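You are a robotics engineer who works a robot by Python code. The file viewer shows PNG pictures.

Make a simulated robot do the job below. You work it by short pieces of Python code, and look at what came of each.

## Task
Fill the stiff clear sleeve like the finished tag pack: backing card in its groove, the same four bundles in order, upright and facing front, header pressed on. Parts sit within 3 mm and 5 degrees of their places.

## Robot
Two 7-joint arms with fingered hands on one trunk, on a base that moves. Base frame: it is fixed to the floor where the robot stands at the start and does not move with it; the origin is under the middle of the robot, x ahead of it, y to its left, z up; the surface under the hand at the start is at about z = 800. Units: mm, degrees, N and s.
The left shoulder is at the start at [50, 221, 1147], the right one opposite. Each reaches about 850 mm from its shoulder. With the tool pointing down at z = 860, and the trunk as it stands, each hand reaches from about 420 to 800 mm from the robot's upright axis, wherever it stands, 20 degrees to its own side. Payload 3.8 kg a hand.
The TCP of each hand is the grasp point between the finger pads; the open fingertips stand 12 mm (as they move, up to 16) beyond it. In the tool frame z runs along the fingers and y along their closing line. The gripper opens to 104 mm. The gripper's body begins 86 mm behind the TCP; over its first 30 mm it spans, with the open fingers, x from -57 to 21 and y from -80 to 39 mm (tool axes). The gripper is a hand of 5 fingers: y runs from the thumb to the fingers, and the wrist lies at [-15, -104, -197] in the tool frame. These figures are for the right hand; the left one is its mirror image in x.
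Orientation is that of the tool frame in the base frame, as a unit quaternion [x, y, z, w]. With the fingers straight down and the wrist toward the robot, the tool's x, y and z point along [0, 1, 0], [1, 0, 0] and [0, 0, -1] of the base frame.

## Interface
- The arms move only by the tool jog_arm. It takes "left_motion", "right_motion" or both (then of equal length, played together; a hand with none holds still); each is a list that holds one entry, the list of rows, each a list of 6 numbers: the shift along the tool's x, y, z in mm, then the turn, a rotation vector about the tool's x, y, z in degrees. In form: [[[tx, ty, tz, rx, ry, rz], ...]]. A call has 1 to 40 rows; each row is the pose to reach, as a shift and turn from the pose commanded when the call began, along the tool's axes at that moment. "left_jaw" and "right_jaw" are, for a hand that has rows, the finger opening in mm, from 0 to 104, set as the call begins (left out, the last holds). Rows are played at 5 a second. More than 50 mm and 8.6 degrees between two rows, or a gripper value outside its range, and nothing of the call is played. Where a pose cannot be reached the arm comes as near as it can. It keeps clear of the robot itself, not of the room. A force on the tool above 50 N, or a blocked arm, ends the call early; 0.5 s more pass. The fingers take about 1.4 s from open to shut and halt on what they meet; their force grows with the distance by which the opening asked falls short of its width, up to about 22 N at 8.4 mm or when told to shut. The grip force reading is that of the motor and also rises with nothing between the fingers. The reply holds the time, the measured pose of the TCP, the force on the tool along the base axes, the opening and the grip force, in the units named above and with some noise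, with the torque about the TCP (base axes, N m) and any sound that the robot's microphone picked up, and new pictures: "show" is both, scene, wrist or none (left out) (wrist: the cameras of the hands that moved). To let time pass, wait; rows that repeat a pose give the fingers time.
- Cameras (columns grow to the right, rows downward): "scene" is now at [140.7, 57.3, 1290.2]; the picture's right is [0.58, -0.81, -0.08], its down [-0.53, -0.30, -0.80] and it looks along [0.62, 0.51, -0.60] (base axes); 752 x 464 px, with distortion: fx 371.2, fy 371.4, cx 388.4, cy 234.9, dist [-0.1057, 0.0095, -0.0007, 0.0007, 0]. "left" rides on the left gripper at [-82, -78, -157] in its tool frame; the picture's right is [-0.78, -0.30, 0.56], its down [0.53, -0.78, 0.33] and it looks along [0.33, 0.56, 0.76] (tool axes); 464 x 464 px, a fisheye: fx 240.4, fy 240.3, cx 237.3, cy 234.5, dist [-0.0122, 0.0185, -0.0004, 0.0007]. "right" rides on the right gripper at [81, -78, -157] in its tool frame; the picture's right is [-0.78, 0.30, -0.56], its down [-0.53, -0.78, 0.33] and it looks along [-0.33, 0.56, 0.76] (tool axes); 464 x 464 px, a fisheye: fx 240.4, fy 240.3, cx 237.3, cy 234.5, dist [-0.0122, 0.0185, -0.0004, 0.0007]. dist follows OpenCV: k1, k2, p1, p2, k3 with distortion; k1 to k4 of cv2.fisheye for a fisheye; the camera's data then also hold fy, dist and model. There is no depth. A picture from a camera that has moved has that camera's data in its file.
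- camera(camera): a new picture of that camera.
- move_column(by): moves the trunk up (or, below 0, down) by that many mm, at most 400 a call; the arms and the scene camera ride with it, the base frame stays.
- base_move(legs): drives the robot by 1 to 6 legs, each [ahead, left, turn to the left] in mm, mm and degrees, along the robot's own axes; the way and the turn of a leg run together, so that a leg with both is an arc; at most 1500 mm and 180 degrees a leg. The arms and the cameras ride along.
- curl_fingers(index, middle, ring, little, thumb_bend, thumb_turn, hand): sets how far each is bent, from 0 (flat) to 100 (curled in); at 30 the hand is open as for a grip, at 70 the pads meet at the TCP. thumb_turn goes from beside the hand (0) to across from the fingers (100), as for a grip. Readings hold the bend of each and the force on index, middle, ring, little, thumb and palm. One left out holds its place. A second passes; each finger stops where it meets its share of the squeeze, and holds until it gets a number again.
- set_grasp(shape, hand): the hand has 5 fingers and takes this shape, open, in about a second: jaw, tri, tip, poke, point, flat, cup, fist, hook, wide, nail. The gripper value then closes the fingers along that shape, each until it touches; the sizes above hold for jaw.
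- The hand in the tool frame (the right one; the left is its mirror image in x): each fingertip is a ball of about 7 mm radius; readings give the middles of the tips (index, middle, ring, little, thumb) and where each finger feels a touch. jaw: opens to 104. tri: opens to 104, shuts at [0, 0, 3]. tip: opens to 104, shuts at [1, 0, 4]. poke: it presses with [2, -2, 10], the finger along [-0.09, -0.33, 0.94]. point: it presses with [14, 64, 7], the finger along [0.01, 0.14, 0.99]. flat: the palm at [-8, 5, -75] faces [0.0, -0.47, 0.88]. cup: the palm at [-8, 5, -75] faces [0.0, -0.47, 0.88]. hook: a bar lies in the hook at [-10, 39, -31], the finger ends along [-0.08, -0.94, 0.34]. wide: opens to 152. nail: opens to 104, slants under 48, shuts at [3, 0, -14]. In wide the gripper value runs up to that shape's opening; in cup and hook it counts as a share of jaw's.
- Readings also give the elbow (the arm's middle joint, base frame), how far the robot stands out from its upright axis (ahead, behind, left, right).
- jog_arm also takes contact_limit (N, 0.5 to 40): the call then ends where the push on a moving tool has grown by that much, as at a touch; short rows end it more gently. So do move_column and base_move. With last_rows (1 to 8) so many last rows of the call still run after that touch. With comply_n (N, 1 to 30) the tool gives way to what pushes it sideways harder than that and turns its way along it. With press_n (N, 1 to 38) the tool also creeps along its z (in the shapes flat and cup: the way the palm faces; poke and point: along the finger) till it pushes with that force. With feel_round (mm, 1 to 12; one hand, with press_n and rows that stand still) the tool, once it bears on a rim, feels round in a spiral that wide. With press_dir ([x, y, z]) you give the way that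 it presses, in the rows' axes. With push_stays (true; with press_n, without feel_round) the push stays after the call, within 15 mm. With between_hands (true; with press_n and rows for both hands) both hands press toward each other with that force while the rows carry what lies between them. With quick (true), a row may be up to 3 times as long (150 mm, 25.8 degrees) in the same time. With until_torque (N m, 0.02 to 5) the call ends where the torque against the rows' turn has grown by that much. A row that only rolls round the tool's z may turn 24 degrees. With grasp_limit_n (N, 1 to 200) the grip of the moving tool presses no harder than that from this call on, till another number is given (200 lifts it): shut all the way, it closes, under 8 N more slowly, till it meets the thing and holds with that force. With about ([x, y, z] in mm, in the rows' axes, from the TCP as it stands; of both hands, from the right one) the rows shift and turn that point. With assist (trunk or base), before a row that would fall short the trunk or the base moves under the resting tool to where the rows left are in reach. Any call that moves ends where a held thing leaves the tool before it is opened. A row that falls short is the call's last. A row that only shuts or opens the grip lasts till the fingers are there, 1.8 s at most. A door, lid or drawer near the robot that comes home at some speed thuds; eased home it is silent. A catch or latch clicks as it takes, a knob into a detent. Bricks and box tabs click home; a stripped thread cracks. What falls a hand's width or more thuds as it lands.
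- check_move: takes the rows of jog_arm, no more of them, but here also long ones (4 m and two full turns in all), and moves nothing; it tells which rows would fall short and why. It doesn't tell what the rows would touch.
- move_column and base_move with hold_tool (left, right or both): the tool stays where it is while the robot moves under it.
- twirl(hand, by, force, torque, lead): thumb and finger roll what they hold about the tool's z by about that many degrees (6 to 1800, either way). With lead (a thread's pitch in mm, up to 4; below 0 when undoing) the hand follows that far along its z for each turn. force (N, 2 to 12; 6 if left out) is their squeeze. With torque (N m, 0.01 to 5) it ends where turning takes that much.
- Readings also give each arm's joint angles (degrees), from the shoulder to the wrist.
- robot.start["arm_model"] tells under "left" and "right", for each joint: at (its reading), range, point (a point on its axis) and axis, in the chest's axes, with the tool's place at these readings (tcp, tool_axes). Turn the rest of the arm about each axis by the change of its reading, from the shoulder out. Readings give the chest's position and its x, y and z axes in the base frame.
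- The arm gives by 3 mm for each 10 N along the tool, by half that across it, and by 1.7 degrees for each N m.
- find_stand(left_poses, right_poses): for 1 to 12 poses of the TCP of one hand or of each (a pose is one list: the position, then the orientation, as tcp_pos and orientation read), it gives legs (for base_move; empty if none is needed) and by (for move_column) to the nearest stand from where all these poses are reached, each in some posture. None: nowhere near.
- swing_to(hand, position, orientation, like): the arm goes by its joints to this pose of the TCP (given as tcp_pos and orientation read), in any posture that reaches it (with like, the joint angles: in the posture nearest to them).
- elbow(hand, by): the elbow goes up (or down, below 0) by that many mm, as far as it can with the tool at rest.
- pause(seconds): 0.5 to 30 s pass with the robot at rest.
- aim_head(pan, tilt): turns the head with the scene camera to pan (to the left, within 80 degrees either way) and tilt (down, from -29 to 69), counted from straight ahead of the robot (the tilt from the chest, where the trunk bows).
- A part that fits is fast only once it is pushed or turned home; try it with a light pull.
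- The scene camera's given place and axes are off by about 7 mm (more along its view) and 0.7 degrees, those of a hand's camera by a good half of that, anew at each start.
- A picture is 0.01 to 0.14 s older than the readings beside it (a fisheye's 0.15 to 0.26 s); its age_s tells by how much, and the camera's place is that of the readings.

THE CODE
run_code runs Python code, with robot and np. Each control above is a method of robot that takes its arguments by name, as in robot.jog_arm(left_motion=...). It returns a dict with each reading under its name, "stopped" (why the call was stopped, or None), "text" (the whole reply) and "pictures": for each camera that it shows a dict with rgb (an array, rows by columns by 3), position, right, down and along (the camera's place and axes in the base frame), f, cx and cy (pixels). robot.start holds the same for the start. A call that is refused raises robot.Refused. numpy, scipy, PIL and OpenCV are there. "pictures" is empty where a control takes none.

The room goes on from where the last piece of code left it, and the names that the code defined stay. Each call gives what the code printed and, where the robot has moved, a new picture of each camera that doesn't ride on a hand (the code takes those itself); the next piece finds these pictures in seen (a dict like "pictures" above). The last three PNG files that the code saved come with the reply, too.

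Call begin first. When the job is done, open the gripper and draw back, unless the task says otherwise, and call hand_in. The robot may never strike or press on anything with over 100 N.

Request:
begin()

```text
The code runs in /workdir/runs/start0.
time_s: 0.0
left_tcp_pos: [429.3, 400.2, 1120.3]
left_orientation: [0.707, 0.707, 0.0, 0.001]
left_ft_force: [0.5, 0.0, -0.5]
left_torque: [0.01, -0.05, -0.01]
left_gripper_width: 104.0
left_gripper_force: 0.0
left_shape: jaw
left_bend: [30.0, 30.0, 30.0, 30.0, 30.0, 97.0]
left_finger forces: [0.0, 0.0, 0.1, 0.0, 0.0, 0.0]
left_fingertips: [[-5.7, 58.6, 3.2], [10.6, 58.7, 4.1], [28.7, 59.5, 0.3], [43.0, 57.2, -19.2], [0.0, -59.0, 2.5]]
left_joint angles: [32.6, 71.2, 17.5, 116.9, 75.4, -101.9, 20.5]
left_elbow: [111.7, 500.9, 1079.4]
right_tcp_pos: [425.3, -69.4, 1112.4]
right_orientation: [0.707, 0.707, 0.0, 0.0]
right_ft_force: [-0.3, 0.7, 0.4]
right_torque: [-0.02, 0.03, 0.02]
right_gripper_width: 103.5
right_gripper_force: 0.0
right_shape: jaw
right_bend: [30.0, 30.0, 30.0, 30.0, 30.0, 97.0]
right_finger forces: [0.0, 0.1, 0.0, 0.0, 0.0, 0.0]
right_fingertips: [[5.7, 58.0, 2.5], [-10.6, 58.5, 4.0], [-27.9, 59.4, -0.6], [-42.3, 57.0, -19.2], [0.0, -59.0, 2.9]]
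right_joint angles: [95.6, 36.2, -56.8, 124.3, -113.1, 112.3, -105.7]
right_elbow: [300.1, -374.0, 1152.6]
trunk travel left (down, up): [-225.0, 231.0]
robot x, y, heading: [2.6, -2.5, 0.2]
stands out: [505.0, 316.0, 572.0, 440.0]
chest position: [10.9, 0.5, 1152.4]
chest axes: [[0.99, 0.0, -0.141], [0.0, 1.0, -0.0001], [0.141, 0.0001, 0.99]]
head pan, tilt: [36.0, 30.3]
at 0 s; pictures: scene
```

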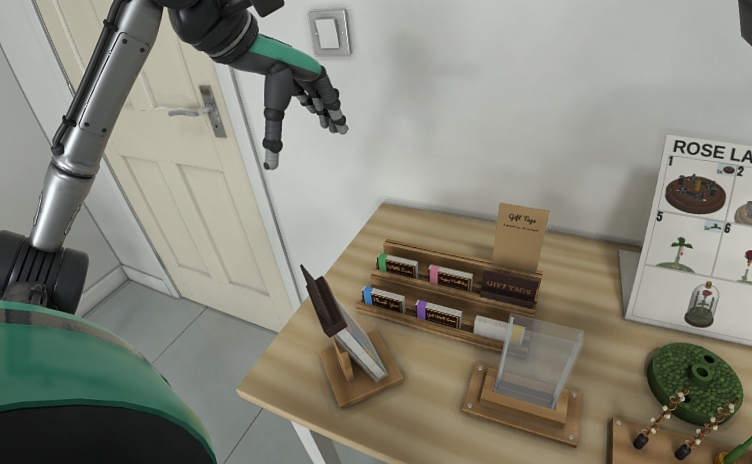

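```python
import numpy as np, cv2
from PIL import Image
print(robot.start.keys())
print(robot.start['arm_model'])
p=robot.start['pictures']
for k,v in p.items():
    print(k,{a:b for a,b in v.items() if a!='rgb'})
def save(img,name,crop=None,s=1):
    if isinstance(img,dict): img=img['rgb']
    img=np.asarray(img).astype(np.uint8)
    if crop: img=img[crop[1]:crop[3],crop[0]:crop[2]]
    if s!=1: img=cv2.resize(img,None,fx=s,fy=s,interpolation=cv2.INTER_CUBIC)
    Image.fromarray(img).save(name)
save(p['scene'],'a.png',(280,180,620,464),4)
r=robot.camera(camera='left'); print(r['text']); save(r['pictures']['left'],'l.png',s=2)
r=robot.camera(camera='right'); save(r['pictures']['right'],'r.png',s=2)
```

```text
dict_keys(['stopped', 'text', 'time_s', 'left_tcp_pos', 'left_orientation', 'left_ft_force', 'left_torque', 'left_gripper_width', 'left_gripper_force', 'left_shape', 'left_bend', 'left_finger forces', 'left_fingertips', 'left_joint angles', 'left_elbow', 'right_tcp_pos', 'right_orientation', 'right_ft_force', 'right_torque', 'right_gripper_width', 'right_gripper_force', 'right_shape', 'right_bend', 'right_finger forces', 'right_fingertips', 'right_joint angles', 'right_elbow', 'trunk travel left (down, up)', 'robot x, y, heading', 'stands out', 'chest position', 'chest axes', 'head pan, tilt', 'pictures', 'arm_model'])
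{'left': {'at': [32.58, 71.24, 17.54, 116.91, 75.38, -101.91, 20.47], 'range': [[-66.0, 170.0], [-23.0, 147.0], [-147.0, 147.0], [2.0, 144.0], [-164.0, 164.0], [-115.0, 115.0], [-172.0, 172.0]], 'point': [[39.7, 152.0, 0.2], [39.7, 221.0, 0.2], [54.9, 304.0, -23.5], [109.5, 500.4, -56.6], [175.3, 490.8, 29.8], [287.1, 414.4, 207.2], [326.0, 414.4, 168.3]], 'axis': [[0.0, -1.0, -0.0001], [0.8425, 0.0, 0.5386], [-0.1732, -0.9469, 0.2709], [0.7403, -0.3066, -0.5983], [-0.5009, 0.3421, -0.795], [-0.2471, -0.9369, -0.2475], [-0.7083, 0.0003, 0.7059]], 'slides': [False, False, False, False, False, False, False], 'tcp': [418.2, 399.4, 26.6], 'tool_axes': [[0.0003, 1.0, -0.0002], [0.99, -0.0002, 0.1409], [0.1409, -0.0002, -0.99]]}, 'right': {'at': [95.59, 36.15, -56.84, 124.33, -113.11, 112.27, -105.72], 'range': [[-66.0, 170.0], [-23.0, 147.0], [-147.0, 147.0], [2.0, 144.0], [-164.0, 164.0], [-115.0, 115.0], [-172.0, 172.0]], 'point': [[39.7, -152.2, 0.2], [39.7, -221.2, 0.2], [110.1, -272.9, 7.1], [287.3, -373.5, 40.7], [304.7, -283.1, 99.3], [284.3, -84.4, 198.5], [323.3, -84.4, 159.7]], 'axis': [[0.0, -1.0, -0.0001], [0.0976, 0.0001, -0.9952], [0.8036, -0.59, 0.0787], [-0.4029, -0.4417, 0.8016], [-0.0914, 0.8908, 0.445], [-0.6795, 0.2709, -0.6818], [0.7083, -0.0001, -0.7059]], 'slides': [False, False, False, False, False, False, False], 'tcp': [415.5, -69.5, 17.9], 'tool_axes': [[0.0, 1.0, 0.0], [0.99, 0.0, 0.1409], [0.1409, -0.0001, -0.99]]}}
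scene {'position': array([ 140.7,   57.3, 1290.2]), 'right': array([ 0.5813, -0.8095, -0.0828]), 'down': array([-0.5266, -0.2967, -0.7967]), 'along': array([ 0.6203,  0.5067, -0.5987]), 'f': 371.2, 'cx': 388.4, 'cy': 234.9, 'fy': 371.4, 'dist': array([-0.1057,  0.0095, -0.0007,  0.0007,  0.    ]), 'model': 'radial', 'age_s': 0.049}
right {'position': array([ 346.9,   11.2, 1268.5]), 'right': array([ 0.2966, -0.7771,  0.5551]), 'down': array([-0.7773, -0.5342, -0.3324]), 'along': array([ 0.5549, -0.3329, -0.7625]), 'f': 240.4, 'cx': 237.3, 'cy': 234.5, 'fy': 240.3, 'dist': array([-0.0122,  0.0185, -0.0004,  0.0007]), 'model': 'fisheye', 'age_s': 0.237}
left {'position': array([ 351. ,  317.2, 1275.1]), 'right': array([-0.2983, -0.7753, -0.5569]), 'down': array([-0.7767,  0.5363, -0.3304]), 'along': array([ 0.5548,  0.3339, -0.7621]), 'f': 240.4, 'cx': 237.3, 'cy': 234.5, 'fy': 240.3, 'dist': array([-0.0122,  0.0185, -0.0004,  0.0007]), 'model': 'fisheye', 'age_s': 0.241}
taken
at 0 s; pictures: a.png, l.png, r.png
```

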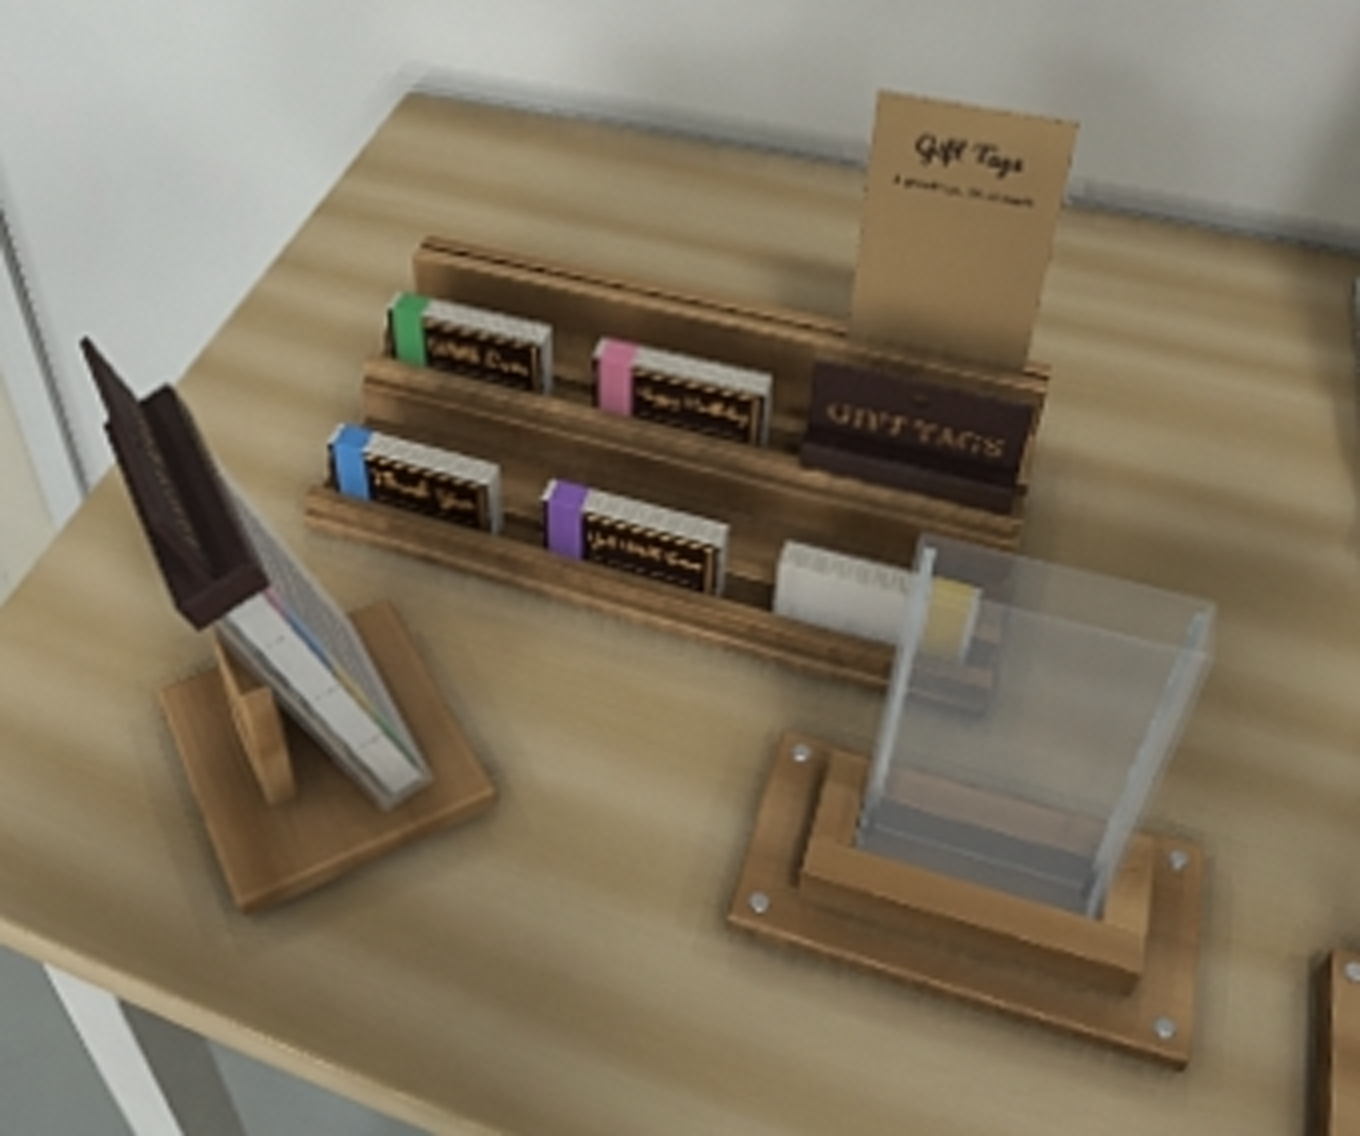

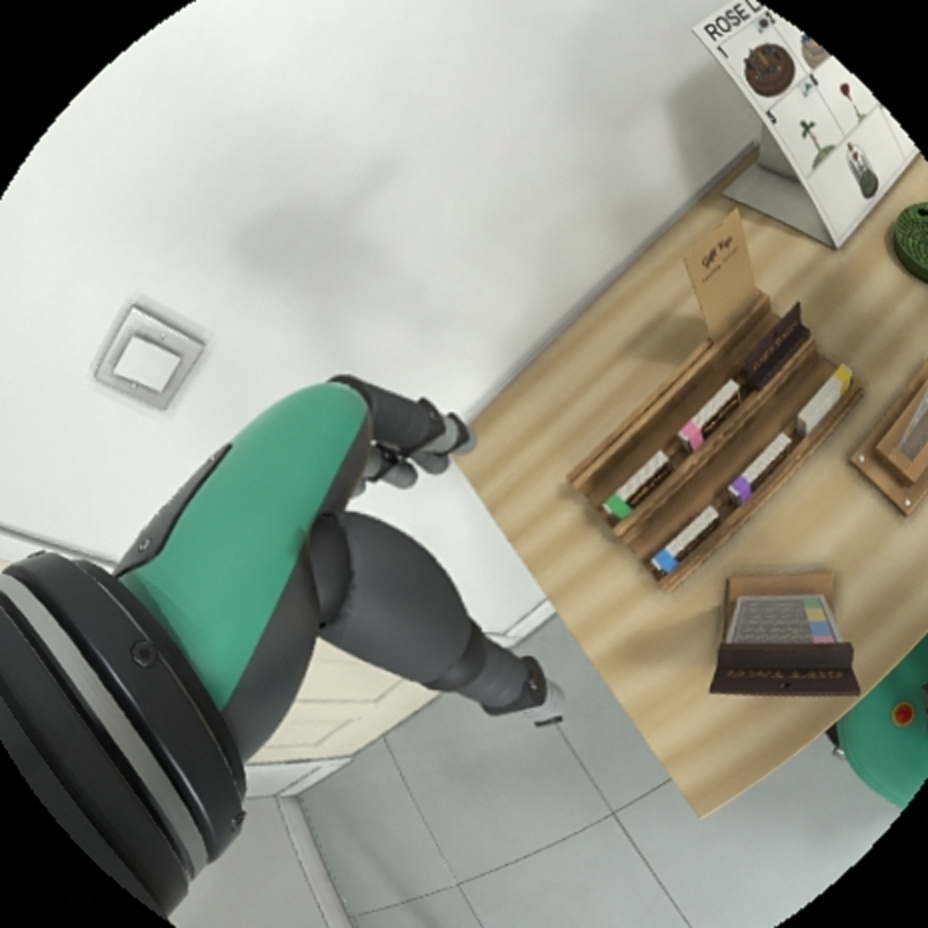

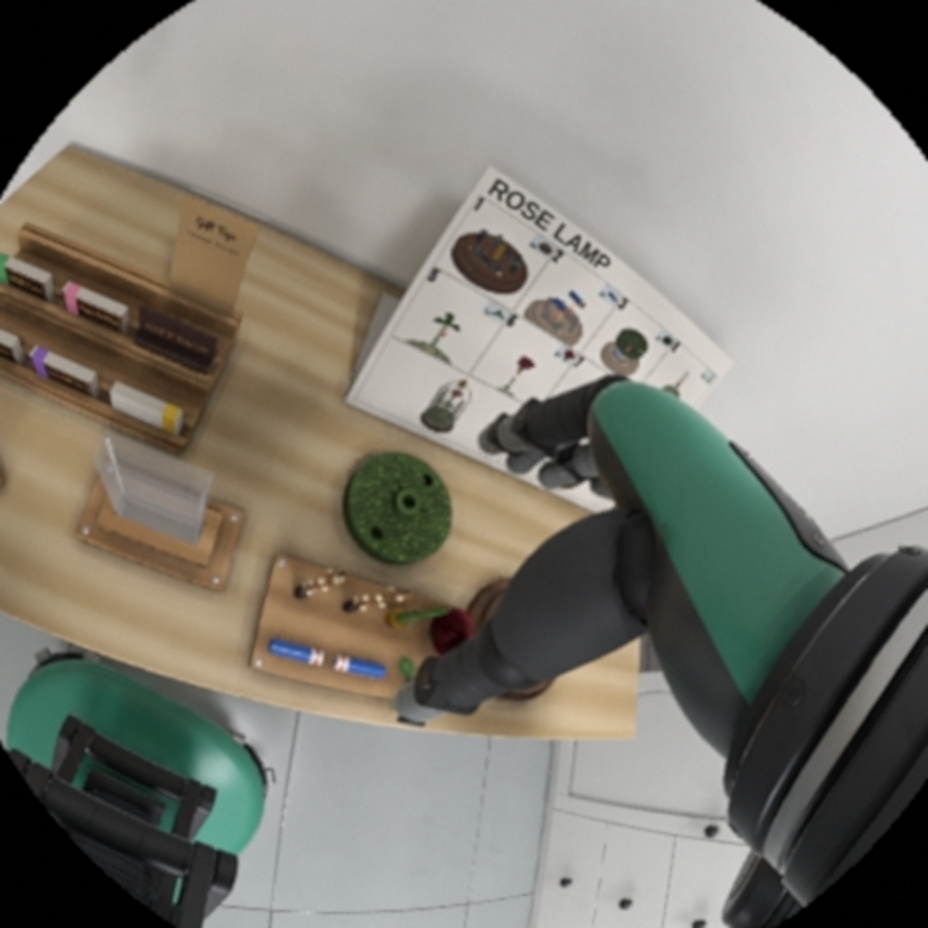

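```python
from scipy.spatial.transform import Rotation as R
np.set_printoptions(precision=2,suppress=True,linewidth=150)
def Kof(c): return np.array([[c['f'],0,c['cx']],[0,c.get('fy',c['f']),c['cy']],[0,0,1.]])
def Rof(c):
    M=np.array([c['right'],c['down'],c['along']],float).T
    u,s,vt=np.linalg.svd(M); return u@vt
def ray(c,uv):
    pt=np.array([[uv]],float)
    if c['model']=='fisheye':
        x=(uv[0]-c['cx'])/c['f']; y=(uv[1]-c['cy'])/c['fy']; td=np.hypot(x,y); t=td;k=c['dist']
        for i in range(20): t=td/(1+k[0]*t**2+k[1]*t**4+k[2]*t**6+k[3]*t**8)
        d=np.array([x/td*np.sin(t),y/td*np.sin(t),np.cos(t)])
    else:
        q=cv2.undistortPointsIter(pt,Kof(c),np.array(c['dist'],float),None,None,(3,50,1e-9))[0,0]
        d=np.array([q[0],q[1],1.]); d/=np.linalg.norm(d)
    return Rof(c)@d
def proj(c,P):
    P=np.atleast_2d(np.array(P,float)); X=(P-c['position'])@Rof(c)
    if c['model']=='fisheye':
        r=np.hypot(X[:,0],X[:,1])+1e-9; t=np.arctan2(r,X[:,2]);k=c['dist']
        td=t*(1+k[0]*t**2+k[1]*t**4+k[2]*t**6+k[3]*t**8)
        return np.stack([c['cx']+c['f']*td*X[:,0]/r,c['cy']+c['fy']*td*X[:,1]/r],1)
    x=X[:,0]/X[:,2];y=X[:,1]/X[:,2];k=c['dist'];r2=x*x+y*y
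    g=1+k[0]*r2+k[1]*r2**2+k[4]*r2**3
    xd=x*g+2*k[2]*x*y+k[3]*(r2+2*x*x); yd=y*g+k[2]*(r2+2*y*y)+2*k[3]*x*y
    return np.stack([c['cx']+c['f']*xd,c['cy']+c['fy']*yd],1)
def onz(c,uv,z):
    d=ray(c,uv); return c['position']+d*(z-c['position'][2])/d[2]
def tri(obs):
    A=np.zeros((3,3));b=np.zeros(3)
    for c,uv in obs:
        d=ray(c,uv);M=np.eye(3)-np.outer(d,d);A+=M;b+=M@c['position']
    P=np.linalg.solve(A,b)
    return P,[np.round(proj(c,P)[0]-uv,1).tolist() for c,uv in obs]
def cam(n): return robot.camera(camera=n)['pictures'][n]
S0=p['scene'];L0=cam('left');R0=cam('right')
def s4(u,v): return (280+(u+.5)/4-.5,180+(v+.5)/4-.5)
def h2(u,v): return ((u+.5)/2-.5,(v+.5)/2-.5)
for n,o in {
'screwFL':[(S0,s4(759,902)),(L0,h2(908,502)),(R0,h2(86,531))],
'screwBL':[(S0,s4(801,753)),(L0,h2(862,458))],
'screwBR':[(S0,s4(1178,859)),(R0,h2(234,518))],
'screwFR':[(S0,s4(1165,1027)),(R0,h2(217,580))],
'cardTL':[(S0,s4(878,91)),(L0,h2(685,259)),(R0,h2(180,198))],
'cardTR':[(S0,s4(1078,124)),(L0,h2(737,208)),(R0,h2(257,222))],
'sleeveBL':[(S0,s4(921,535)),(R0,h2(108,437))],
'sleeveBR':[(S0,s4(1215,602)),(R0,h2(213,472))],
'green':[(S0,s4(412,302)),(L0,h2(615,503))],
'pink':[(S0,s4(620,349)),(L0,h2(690,432)),(R0,h2(73,290))],
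'blue':[(S0,s4(353,434)),(L0,h2(664,558))],
'purple':[(S0,s4(570,491)),(L0,h2(740,484)),(R0,h2(41,354))],
'yellow':[(S0,s4(955,588)),(L0,h2(843,372)),(R0,h2(174,411))],
'tablecorner':[(S0,s4(412,92)),(L0,h2(456,455)),(R0,h2(72,147))],
'tablecorner2':[(S0,(237,390)),(L0,h2(703,816))],
'sampleHeadFar':[(S0,s4(85,338)),(L0,h2(711,693))],
}.items(): print(n,*tri(o))
save(L0,'l.png',(340,270,440,360),10)
```

```text
screwFL [381.31 140.45 820.82] [[4.1, -0.4], [-0.6, 1.8], [-1.2, -0.1]]
screwBL [438.34 154.72 824.55] [[2.7, -1.6], [-0.1, 2.4]]
screwBR [476.76  29.11 799.76] [[1.6, 1.2], [-0.9, -0.9]]
screwFR [415.05  14.92 801.05] [[2.4, 1.7], [-1.3, -1.2]]
cardTL [605.91 213.46 989.17] [[2.6, -2.0], [0.4, 2.8], [-0.3, -0.2]]
cardTR [623.17 144.44 989.87] [[2.4, -4.0], [-0.6, 1.5], [-1.4, 2.6]]
sleeveBL [429.96 126.46 958.98] [[2.0, 2.0], [-1.3, -1.9]]
sleeveBR [452.54  50.98 954.73] [[0.7, 0.6], [-0.5, -0.5]]
green [516.83 377.17 880.83] [[2.1, -1.0], [-0.2, 2.2]]
pink [538.89 286.   876.81] [[2.7, -0.5], [-0.6, 1.3], [-1.0, 0.2]]
blue [455.57 364.16 860.  ] [[2.4, -0.9], [-0.3, 2.4]]
purple [478.25 272.7  855.34] [[3.2, -0.6], [-0.6, 1.9], [-0.9, -0.0]]
yellow [508.85 127.28 856.88] [[4.3, -1.0], [-0.9, 1.4], [-1.9, 0.5]]
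tablecorner [733.17 541.89 812.81] [[2.3, 1.1], [-2.0, -1.6], [-2.6, 1.1]]
tablecorner2 [220.1  436.73 807.31] [[2.8, -0.1], [-0.7, 2.0]]
sampleHeadFar [ 338.74  356.74 1003.85] [[1.9, -0.3], [-0.6, 2.1]]
at 0 s; pictures: l.png
```

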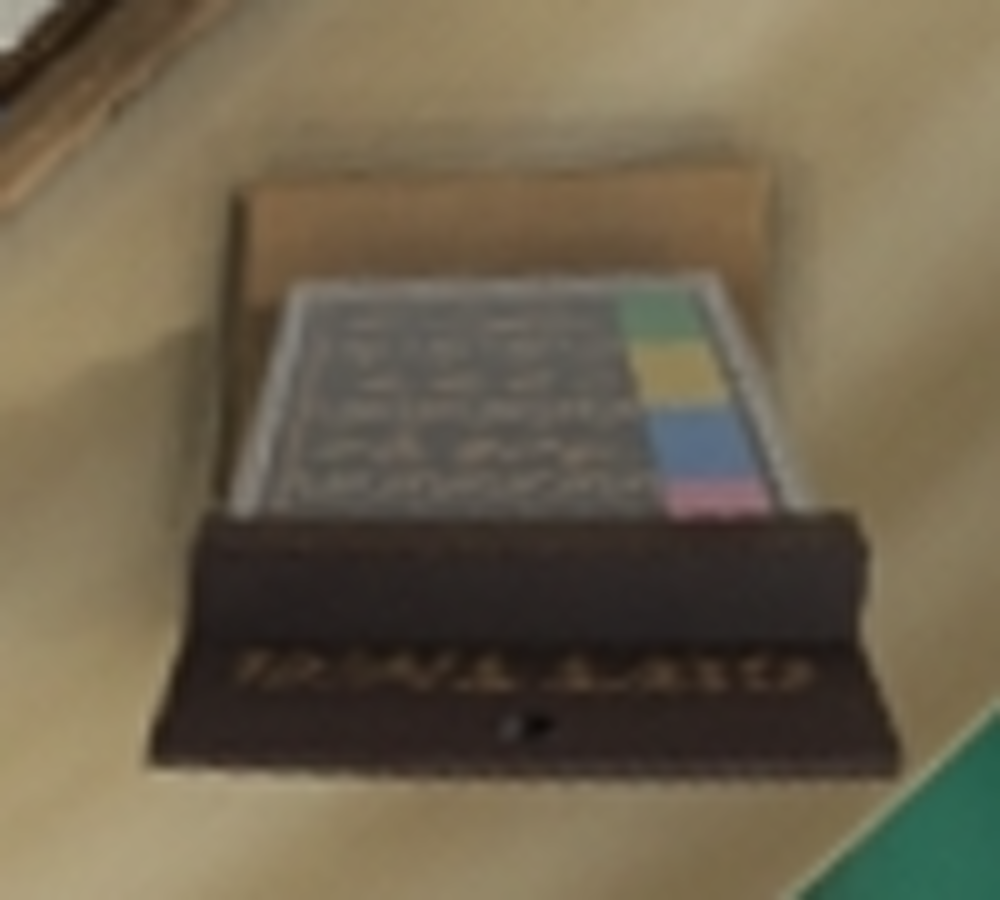

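```python
import time
ST=dict(robot.start)
def upd(r):
    for k,v in r.items():
        if k not in('pictures',): ST[k]=v
    return r
def pose(h): return np.array(ST[h+'_tcp_pos'],float),R.from_quat(ST[h+'_orientation'])
DOWN=R.from_matrix(np.array([[0,1,0],[1,0,0],[0,0,-1.]]).T)
def ori(yaw=0,pitch=0,roll=0):
    # yaw about base z; pitch>0 : fingers point forward ; roll>0: fingers point to left
    return R.from_euler('z',yaw,degrees=True)*R.from_euler('x',roll,degrees=True)*R.from_euler('y',-pitch,degrees=True)*DOWN
def rows_to(h,P,Q=None,step=30,ang=6,hold=0,frm=None):
    p0,q0=frm if frm else pose(h)
    if Q is None: Q=q0
    d=q0.inv().apply(np.array(P,float)-p0); rv=np.degrees((q0.inv()*Q).as_rotvec())
    n=int(max(1,np.ceil(np.linalg.norm(d)/step),np.ceil(np.linalg.norm(rv)/ang)))
    rows=[list(map(float,np.r_[d,rv]*(i+1)/n)) for i in range(n)]
    return rows+[rows[-1]]*hold
def brief(h):
    p,q=pose(h); 
    e=(q*DOWN.inv()).as_euler('ZXY',degrees=True)
    print(h,'p',p,'yaw,roll,pitch',np.array([e[0],e[1],-e[2]]),'F',ST[h+'_ft_force'],'T',ST[h+'_torque'],'w',ST[h+'_gripper_width'],'gf',ST[h+'_gripper_force'],'ff',ST[h+'_finger forces'],'stop',ST['stopped'])
def go(h,P,Q=None,step=30,ang=6,hold=0,jaw=None,q=False,**kw):
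    a={h+'_motion':[rows_to(h,P,Q,step,ang,hold)]}
    if jaw is not None: a[h+'_jaw']=jaw
    r=upd(robot.jog_arm(**a,**kw))
    if not q or r['stopped']: brief(h)
    return r
def chk(h,P,Q):
    r=robot.check_move(**{h+'_motion':[rows_to(h,P,Q,50,8.5)]}); return r['text']
def PQ(P,Q): return list(map(float,P))+list(map(float,Q.as_quat()))
for h in('left','right'): brief(h)
Q=ori(14)
tg=[(435,88,1130),(435,88,970),(610,180,975),(525,350,880),(465,335,860),(500,150,857),(560,170,910)]
for h in('left','right'):
    for P in tg: print(h,P,chk(h,P,Q))
    print(robot.find_stand(**{h+'_poses':[PQ(P,Q) for P in tg]})['text'])
```

```text
left p [ 429.3  400.2 1120.3] yaw,roll,pitch [-0.   -0.08  0.08] F [0.5, 0.0, -0.5] T [0.01, -0.05, -0.01] w 104.0 gf 0.0 ff [0.0, 0.0, 0.1, 0.0, 0.0, 0.0] stop None
right p [ 425.3  -69.4 1112.4] yaw,roll,pitch [-0.  0. -0.] F [-0.3, 0.7, 0.4] T [-0.02, 0.03, 0.02] w 103.5 gf 0.0 ff [0.0, 0.1, 0.0, 0.0, 0.0, 0.0] stop None
left (435, 88, 1130) every row is in reach
left fingertips at the last pose, as now bent (base frame): [[492.0, 95.0, 1126.0], [489.0, 112.0, 1125.0], [486.0, 129.0, 1129.0], [479.0, 143.0, 1148.0], [377.0, 73.0, 1127.0]]
left (435, 88, 970) every row is in reach
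left fingertips at the last pose, as now bent (base frame): [[492.0, 96.0, 966.0], [489.0, 112.0, 965.0], [486.0, 129.0, 969.0], [479.0, 143.0, 988.0], [377.0, 73.0, 967.0]]
left (610, 180, 975) every row is in reach
left fingertips at the last pose, as now bent (base frame): [[667.0, 188.0, 971.0], [664.0, 204.0, 970.0], [661.0, 221.0, 974.0], [654.0, 235.0, 993.0], [552.0, 165.0, 972.0]]
left (525, 350, 880) every row is in reach
left fingertips at the last pose, as now bent (base frame): [[582.0, 358.0, 876.0], [579.0, 374.0, 875.0], [576.0, 391.0, 879.0], [569.0, 405.0, 898.0], [467.0, 335.0, 877.0]]
left (465, 335, 860) every row is in reach
left fingertips at the last pose, as now bent (base frame): [[522.0, 343.0, 856.0], [519.0, 360.0, 855.0], [516.0, 376.0, 859.0], [509.0, 390.0, 878.0], [407.0, 320.0, 857.0]]
left (500, 150, 857) every row is in reach
left fingertips at the last pose, as now bent (base frame): [[557.0, 158.0, 853.0], [554.0, 175.0, 852.0], [551.0, 191.0, 856.0], [544.0, 205.0, 875.0], [442.0, 135.0, 854.0]]
left (560, 170, 910) every row is in reach
left fingertips at the last pose, as now bent (base frame): [[617.0, 178.0, 906.0], [614.0, 194.0, 905.0], [611.0, 211.0, 909.0], [604.0, 225.0, 928.0], [502.0, 155.0, 907.0]]
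legs: []
by: 0.0
right (435, 88, 1130) every row is in reach
right fingertips at the last pose, as now bent (base frame): [[490.0, 108.0, 1126.0], [495.0, 92.0, 1125.0], [499.0, 75.0, 1129.0], [500.0, 60.0, 1148.0], [377.0, 74.0, 1127.0]]
right (435, 88, 970) every row is in reach
right fingertips at the last pose, as now bent (base frame): [[489.0, 108.0, 966.0], [495.0, 92.0, 965.0], [499.0, 75.0, 969.0], [500.0, 60.0, 988.0], [377.0, 74.0, 967.0]]
right (610, 180, 975) every row is in reach
right fingertips at the last pose, as now bent (base frame): [[664.0, 200.0, 971.0], [670.0, 184.0, 970.0], [674.0, 167.0, 974.0], [675.0, 152.0, 993.0], [552.0, 166.0, 972.0]]
right (525, 350, 880) right hand would fall short: row 9, 10 (row 9: joint 2 at its end (1 is at the shoulder); short by 44.0 mm and 1.0 degrees; no clear posture reaches the last pose from here; it does with the base 71.0 mm ahead and 71.0 to the left; with assist the robot looks for a place from which the rows are in reach)
right fingertips at the last pose, as now bent (base frame): [[579.0, 370.0, 876.0], [585.0, 354.0, 875.0], [589.0, 337.0, 879.0], [590.0, 322.0, 898.0], [467.0, 336.0, 877.0]]
right (465, 335, 860) right hand would fall short: row 9, 10 (row 9: joint 2 at its end (1 is at the shoulder); short by 15.0 mm and 0.0 degrees; no clear posture reaches the last pose from here; it does with the base 71.0 mm ahead and 71.0 to the left; it does with the tool turned by [29.0, 7.0, 0.0] degrees about the base axes; with assist the robot looks for a place from which the rows are in reach)
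right fingertips at the last pose, as now bent (base frame): [[519.0, 355.0, 856.0], [525.0, 339.0, 855.0], [529.0, 322.0, 859.0], [530.0, 307.0, 878.0], [407.0, 321.0, 857.0]]
right (500, 150, 857) every row is in reach
right fingertips at the last pose, as now bent (base frame): [[554.0, 170.0, 853.0], [560.0, 154.0, 852.0], [564.0, 137.0, 856.0], [565.0, 122.0, 875.0], [442.0, 136.0, 854.0]]
right (560, 170, 910) every row is in reach
right fingertips at the last pose, as now bent (base frame): [[614.0, 190.0, 906.0], [620.0, 174.0, 905.0], [624.0, 157.0, 909.0], [625.0, 142.0, 928.0], [502.0, 156.0, 907.0]]
legs: [[0.0, 225.0, 0.0]]
by: 0.0
at 0 s; pictures: scene
```

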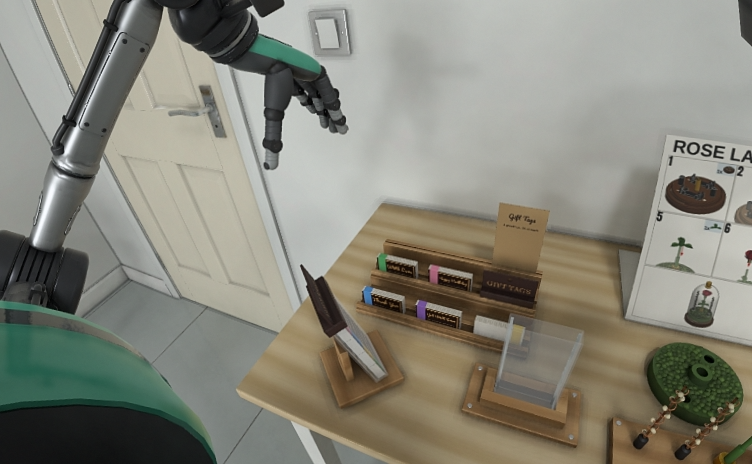

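```python
print(chk('right',(420,-230,1120),DOWN))
go('right',(420,-230,1120),DOWN)
SC=[]
def shot(n='left',wait=True):
    if wait: upd(robot.pause(seconds=0.5))
    c=cam(n); c['tcp']=pose(n) if n!='scene' else None; c['name']=n; c['ST']=dict(ST); return c
for P,Q in [((520,380,1070),ori(14)),((520,280,1070),ori(14)),((530,330,1070),ori(45))]:
    t=chk('left',P,Q); print(t.split('\n')[0])
    go('left',P,Q); SC.append(shot()); print(ST['left_joint angles'],ST['left_elbow'])
    save(SC[-1],f's{len(SC)}.png',s=2)
```

```text
every row is in reach
right fingertips at the last pose, as now bent (base frame): [[478.0, -224.0, 1116.0], [479.0, -241.0, 1115.0], [479.0, -258.0, 1119.0], [477.0, -273.0, 1138.0], [361.0, -230.0, 1117.0]]
right p [ 419.6 -231.  1118.5] yaw,roll,pitch [-0.  0. -0.] F [0.4, 0.2, -1.3] T [0.03, 0.04, 0.0] w 103.8 gf 0.0 ff [0.0, 0.1, 0.0, 0.0, 0.0, 0.0] stop None
every row is in reach
left p [ 519.   378.3 1069.6] yaw,roll,pitch [14.22  0.32  0.04] F [-0.1, 0.3, -0.9] T [0.0, -0.03, -0.04] w 104.0 gf 0.1 ff [0.1, 0.0, 0.0, 0.1, 0.0, 0.0] stop None
[55.5, 63.9, -17.6, 108.8, 56.2, -97.2, 34.9] [169.9, 478.7, 1075.9]
every row is in reach
left p [ 521.2  278.4 1070.1] yaw,roll,pitch [14.13 -0.05 -0.25] F [-0.1, 0.4, -1.2] T [0.01, -0.01, -0.01] w 104.0 gf 0.0 ff [0.1, 0.0, 0.0, 0.0, 0.0, 0.0] stop None
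[65.4, 52.5, -28.4, 114.0, 50.3, -106.5, 46.7] [223.5, 444.1, 1063.0]
every row is in reach
left p [ 529.1  330.7 1070.4] yaw,roll,pitch [44.97 -0.06  0.15] F [-0.8, 0.1, 0.0] T [0.02, 0.0, 0.02] w 104.0 gf 0.1 ff [0.1, 0.0, 0.0, 0.1, 0.0, 0.0] stop None
[80.9, 57.9, -48.6, 107.6, 48.3, -112.6, 73.0] [224.1, 455.4, 1115.2]
at 8 s; pictures: scene, s1.png, s2.png, s3.png
```

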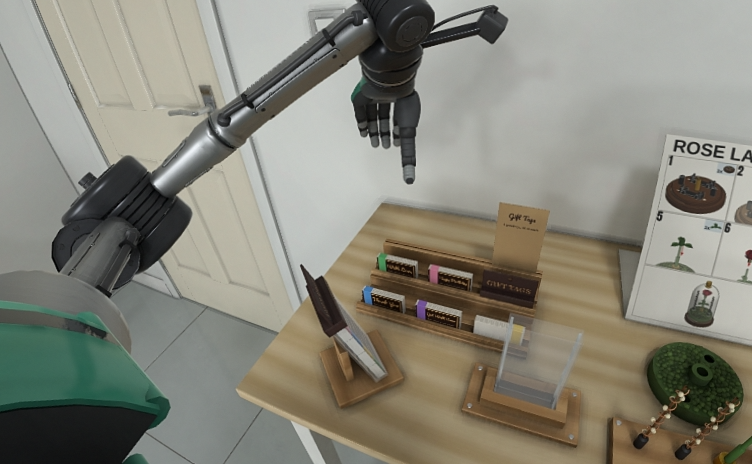

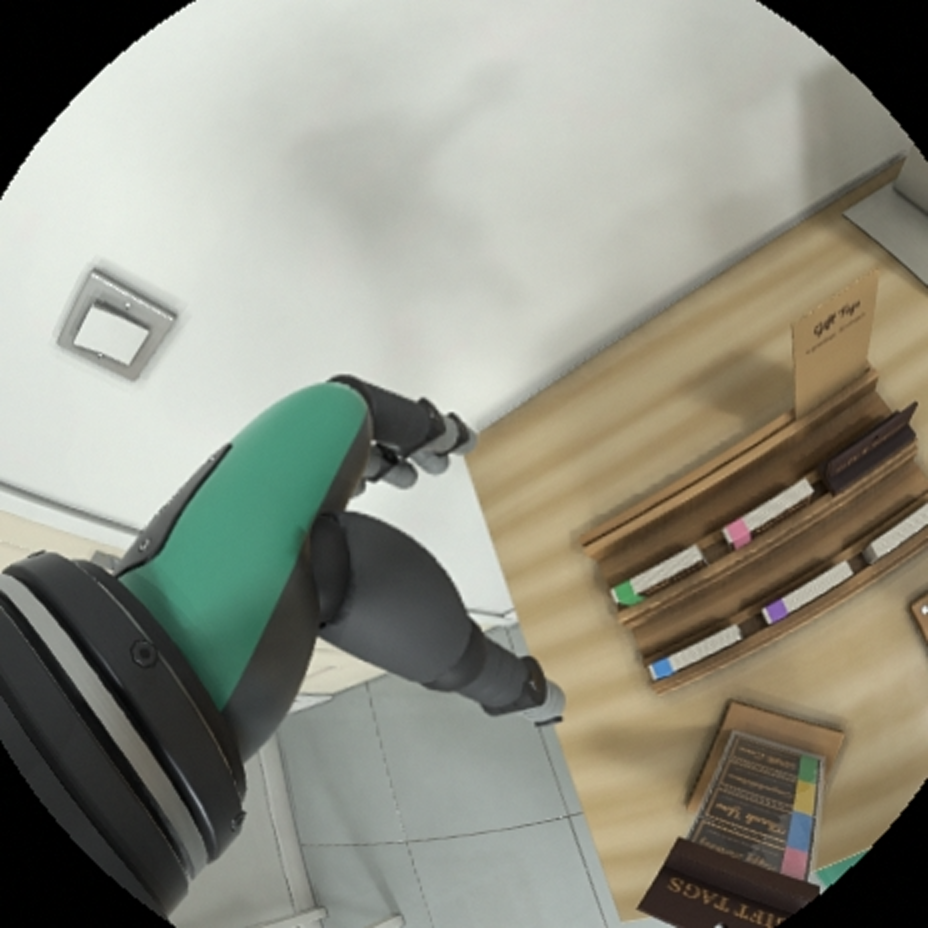

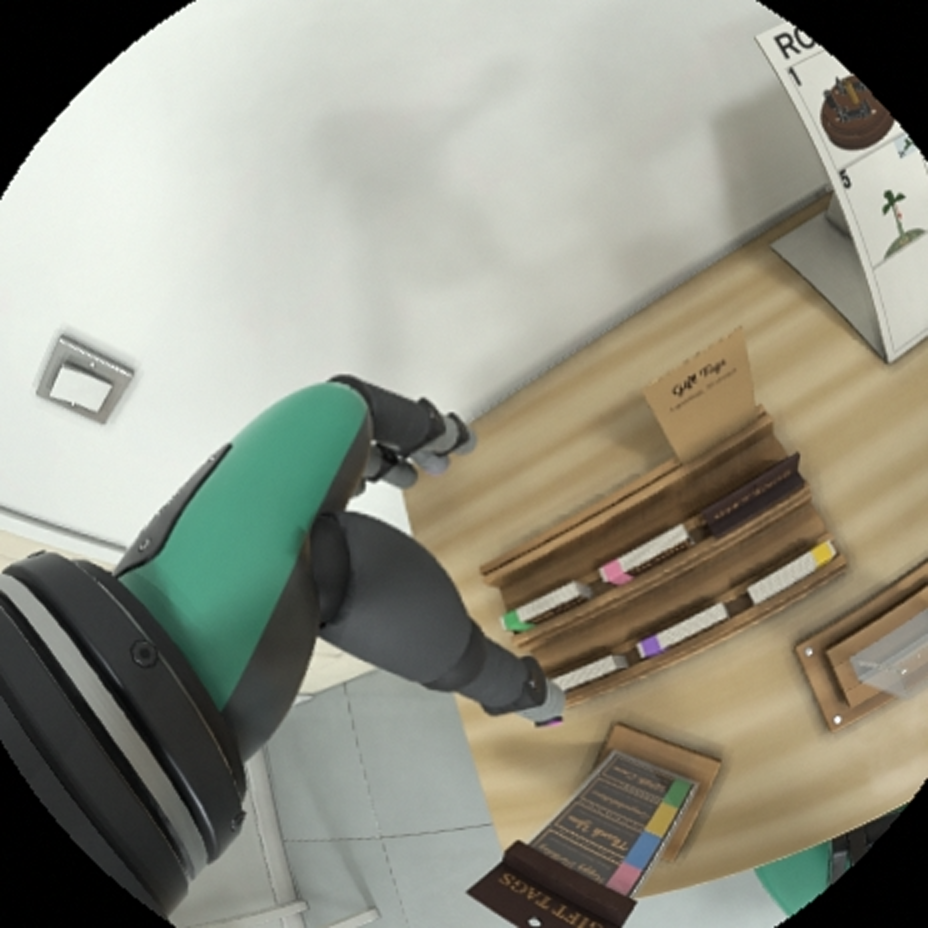

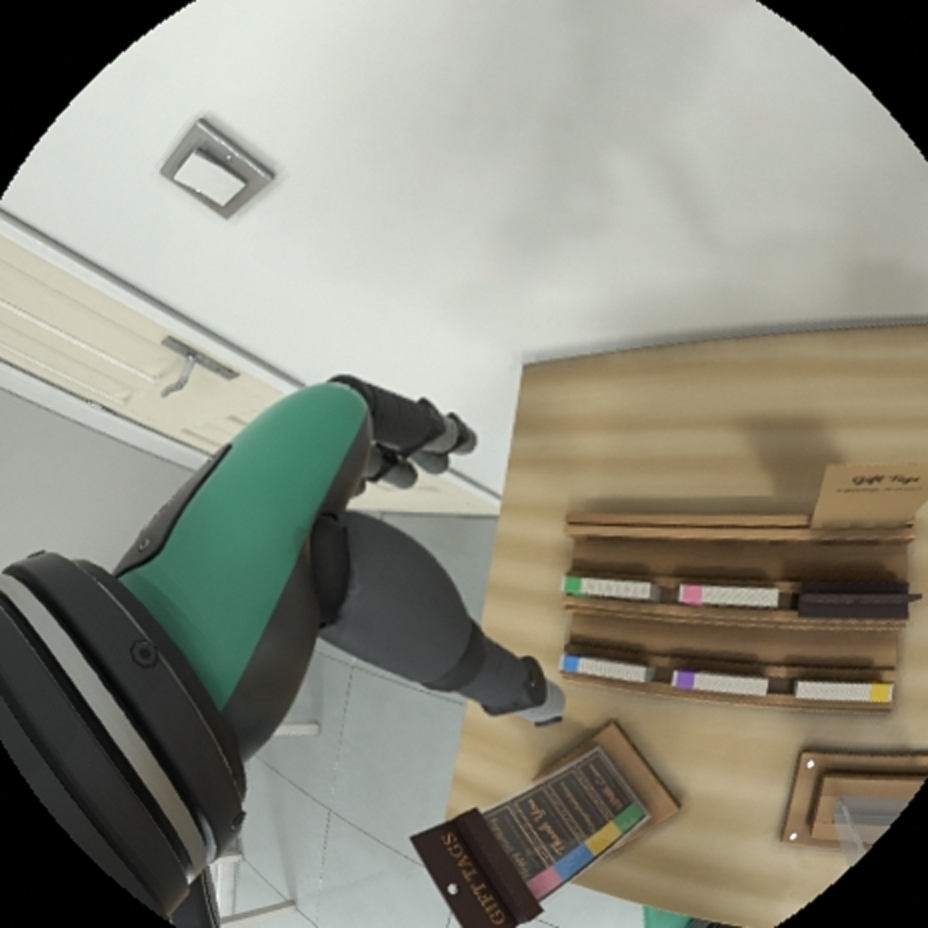

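```python
r=upd(robot.move_column(by=100)); brief('left'); brief('right'); print(ST['chest position'],ST['chest axes'])
for i,(P,Q) in enumerate([((480,200,1060),ori(14)),((450,120,1030),ori(14)),((440,60,1030),ori(14))]):
    t=chk('left',P,Q); print(t.split('\n')[0])
    go('left',P,Q); SC.append(shot()); print(ST['left_joint angles'],ST['left_elbow'])
    save(SC[-1],f's{i}.png',s=2)
```

```text
left p [ 529.7  331.7 1170.6] yaw,roll,pitch [44.82 -0.06  0.15] F [0.6, -0.4, 0.0] T [0.02, 0.0, 0.02] w 104.0 gf 0.0 ff [0.1, 0.1, 0.0, 0.1, 0.0, 0.0] stop None
right p [ 419.8 -230.8 1216.8] yaw,roll,pitch [ 0.   -0.24 -0.08] F [1.0, 0.3, 0.2] T [0.02, 0.04, -0.03] w 103.8 gf 0.1 ff [0.1, 0.1, 0.1, 0.1, 0.0, 0.0] stop None
[-15.2, 0.2, 1250.9] [[0.9988, 0.0, -0.0497], [0.0, 1.0, -0.0001], [0.0497, 0.0001, 0.9988]]
every row is in reach
left p [ 482.   197.8 1059.8] yaw,roll,pitch [13.9   0.25 -0.05] F [1.2, 0.2, 0.3] T [0.0, -0.04, 0.04] w 104.0 gf 0.1 ff [0.1, 0.0, 0.1, 0.0, 0.0, 0.0] stop None
[53.4, 50.7, -45.1, 121.7, 39.7, -97.9, 62.8] [192.9, 436.3, 1141.7]
every row is in reach
left p [ 445.5  119.3 1031.6] yaw,roll,pitch [14.13 -0.11  0.23] F [0.3, -0.2, -1.0] T [0.01, 0.0, -0.02] w 104.0 gf 0.1 ff [0.1, 0.0, 0.1, 0.1, 0.1, 0.0] stop None
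[53.0, 40.7, -54.0, 125.6, 30.9, -104.6, 73.0] [217.0, 392.0, 1112.9]
every row is in reach
left p [ 440.4   62.  1029.6] yaw,roll,pitch [14.13  0.16  0.02] F [0.8, -0.3, -0.6] T [0.03, 0.05, 0.0] w 104.0 gf 0.0 ff [0.0, 0.0, 0.0, 0.0, 0.0, 0.0] stop None
[56.4, 29.8, -59.7, 121.2, 27.3, -109.9, 77.1] [245.7, 343.9, 1104.4]
at 15 s; pictures: scene, s0.png, s1.png, s2.png
```

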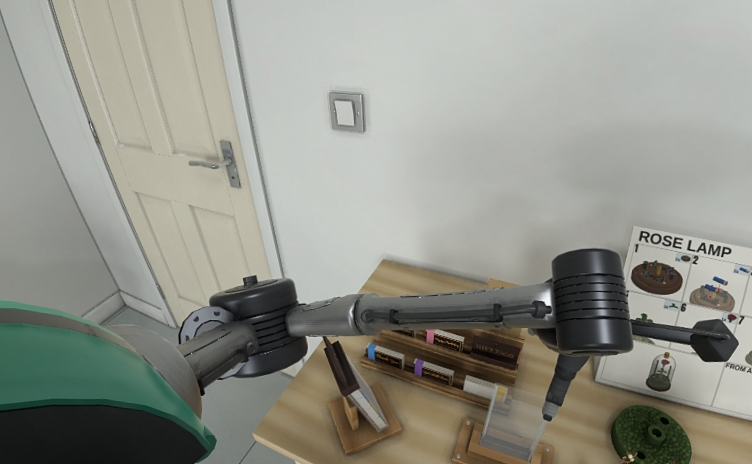

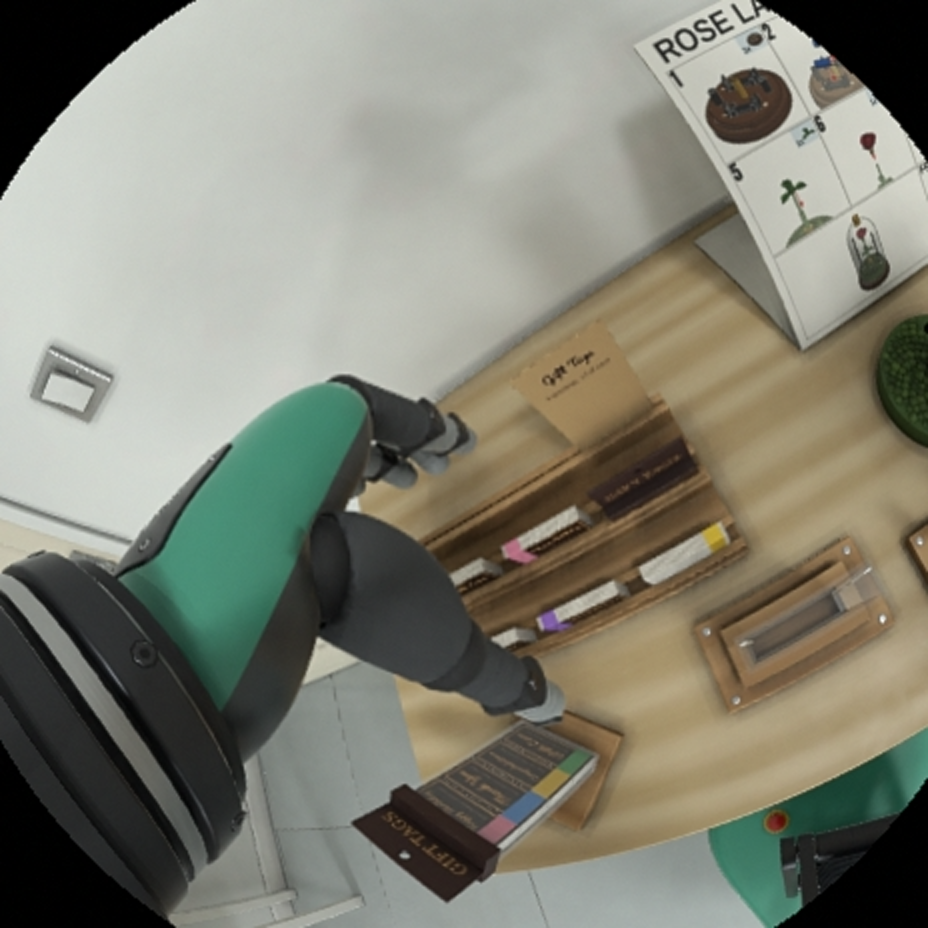

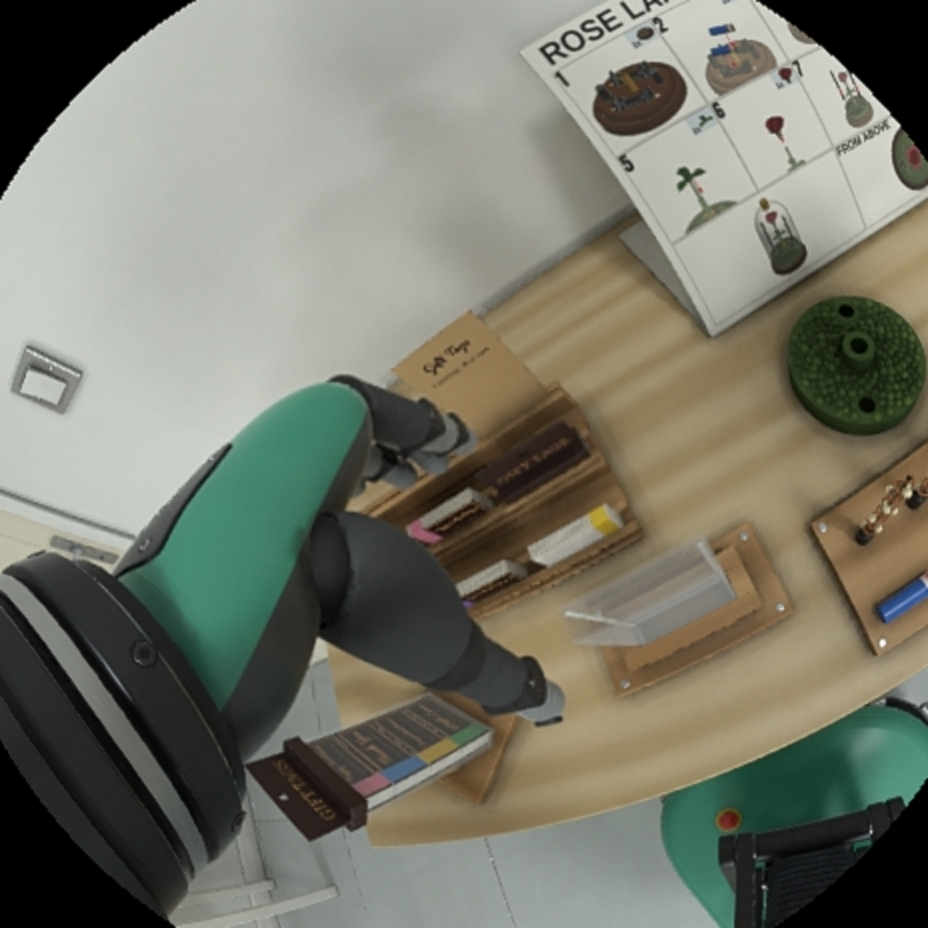

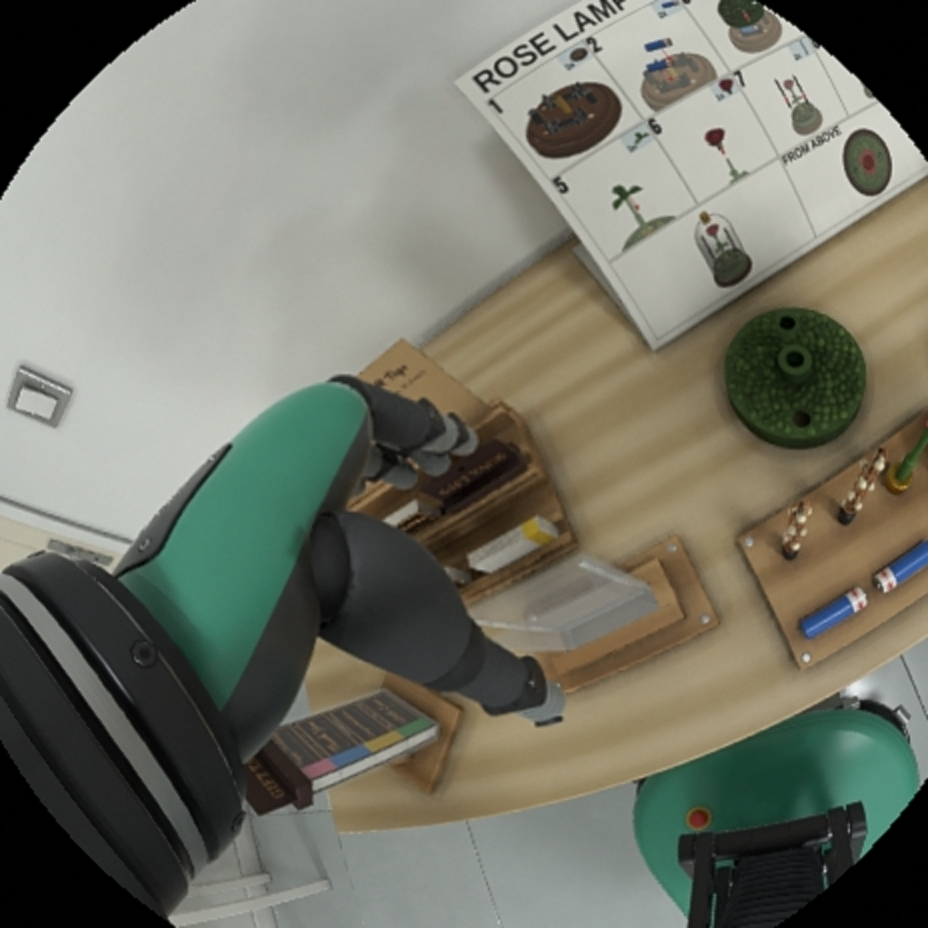

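```python
r=upd(robot.set_grasp(shape='tri',hand='left')); print(ST['left_fingertips'],ST['left_bend'])
go('left',(470,160,1030),ori(14),jaw=30,hold=3); print(ST['left_fingertips'],ST['left_bend'])
for i,(P,Q) in enumerate([((497,187,985),ori(14)),((490,215,975),ori(14)),((480,185,975),ori(14,-15))]):
    t=chk('left',P,Q); print(t.split('\n')[0])
    if not t.startswith('every'): continue
    go('left',P,Q); SC.append(shot()); print(ST['left_joint angles'],ST['left_elbow'],SC[-1]['position'])
    c=SC[-1]; u=proj(c,(440,88,930))[0].astype(int)
    save(c,f's{i}.png',(max(0,u[0]-90),u[1]-70,u[0]+90,u[1]+70),6)
```

```text
[[-9.7, 58.3, 2.4], [8.7, 59.4, 4.3], [25.2, -8.4, -50.4], [37.4, -9.1, -55.8], [0.0, -59.0, 2.5]] [31.0, 30.0, 92.0, 92.0, 30.0, 97.0]
left p [ 469.7  160.  1030.7] yaw,roll,pitch [13.97 -0.41  0.03] F [-0.8, 0.0, -0.2] T [0.01, -0.02, -0.01] w 30.0 gf 0.1 ff [0.0, 0.0, 0.0, 0.1, 0.0, 0.1] stop None
[[-9.3, 21.9, 3.6], [7.6, 22.2, 3.9], [24.9, -7.2, -55.2], [35.8, -8.0, -60.7], [-0.5, -21.7, 2.1]] [58.0, 58.0, 95.0, 96.0, 58.0, 100.0]
every row is in reach
left p [498.5 186.  986.6] yaw,roll,pitch [13.97  0.04 -0.32] F [-0.2, -0.3, 0.6] T [0.0, 0.02, 0.01] w 31.0 gf 0.1 ff [0.0, 0.1, 0.0, 0.1, 0.1, 0.1] stop None
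[48.8, 48.4, -52.0, 116.0, 31.8, -88.9, 65.3] [188.6, 420.5, 1120.4] [ 444.2   88.  1142.9]
every row is in reach
left p [490.2 215.1 976.2] yaw,roll,pitch [13.97  0.21  0.27] F [0.2, -0.1, 0.7] T [0.01, 0.01, 0.01] w 31.0 gf 0.0 ff [0.0, 0.0, 0.0, 0.1, 0.0, 0.1] stop None
[45.0, 54.3, -50.4, 118.4, 32.3, -84.6, 65.0] [162.7, 445.5, 1126.9] [ 434.1  116.1 1130.5]
every row is in reach
left p [479.  184.4 976.4] yaw,roll,pitch [ 14.01   0.02 -15.47] F [-0.1, 0.4, -0.4] T [0.0, 0.04, 0.01] w 31.0 gf 0.1 ff [0.1, 0.0, 0.0, 0.0, 0.0, 0.1] stop None
[50.4, 45.5, -49.3, 109.1, 45.6, -95.1, 60.2] [200.1, 412.7, 1117.7] [ 465.1   96.7 1149.2]
at 22 s; pictures: scene, s0.png, s1.png, s2.png
```

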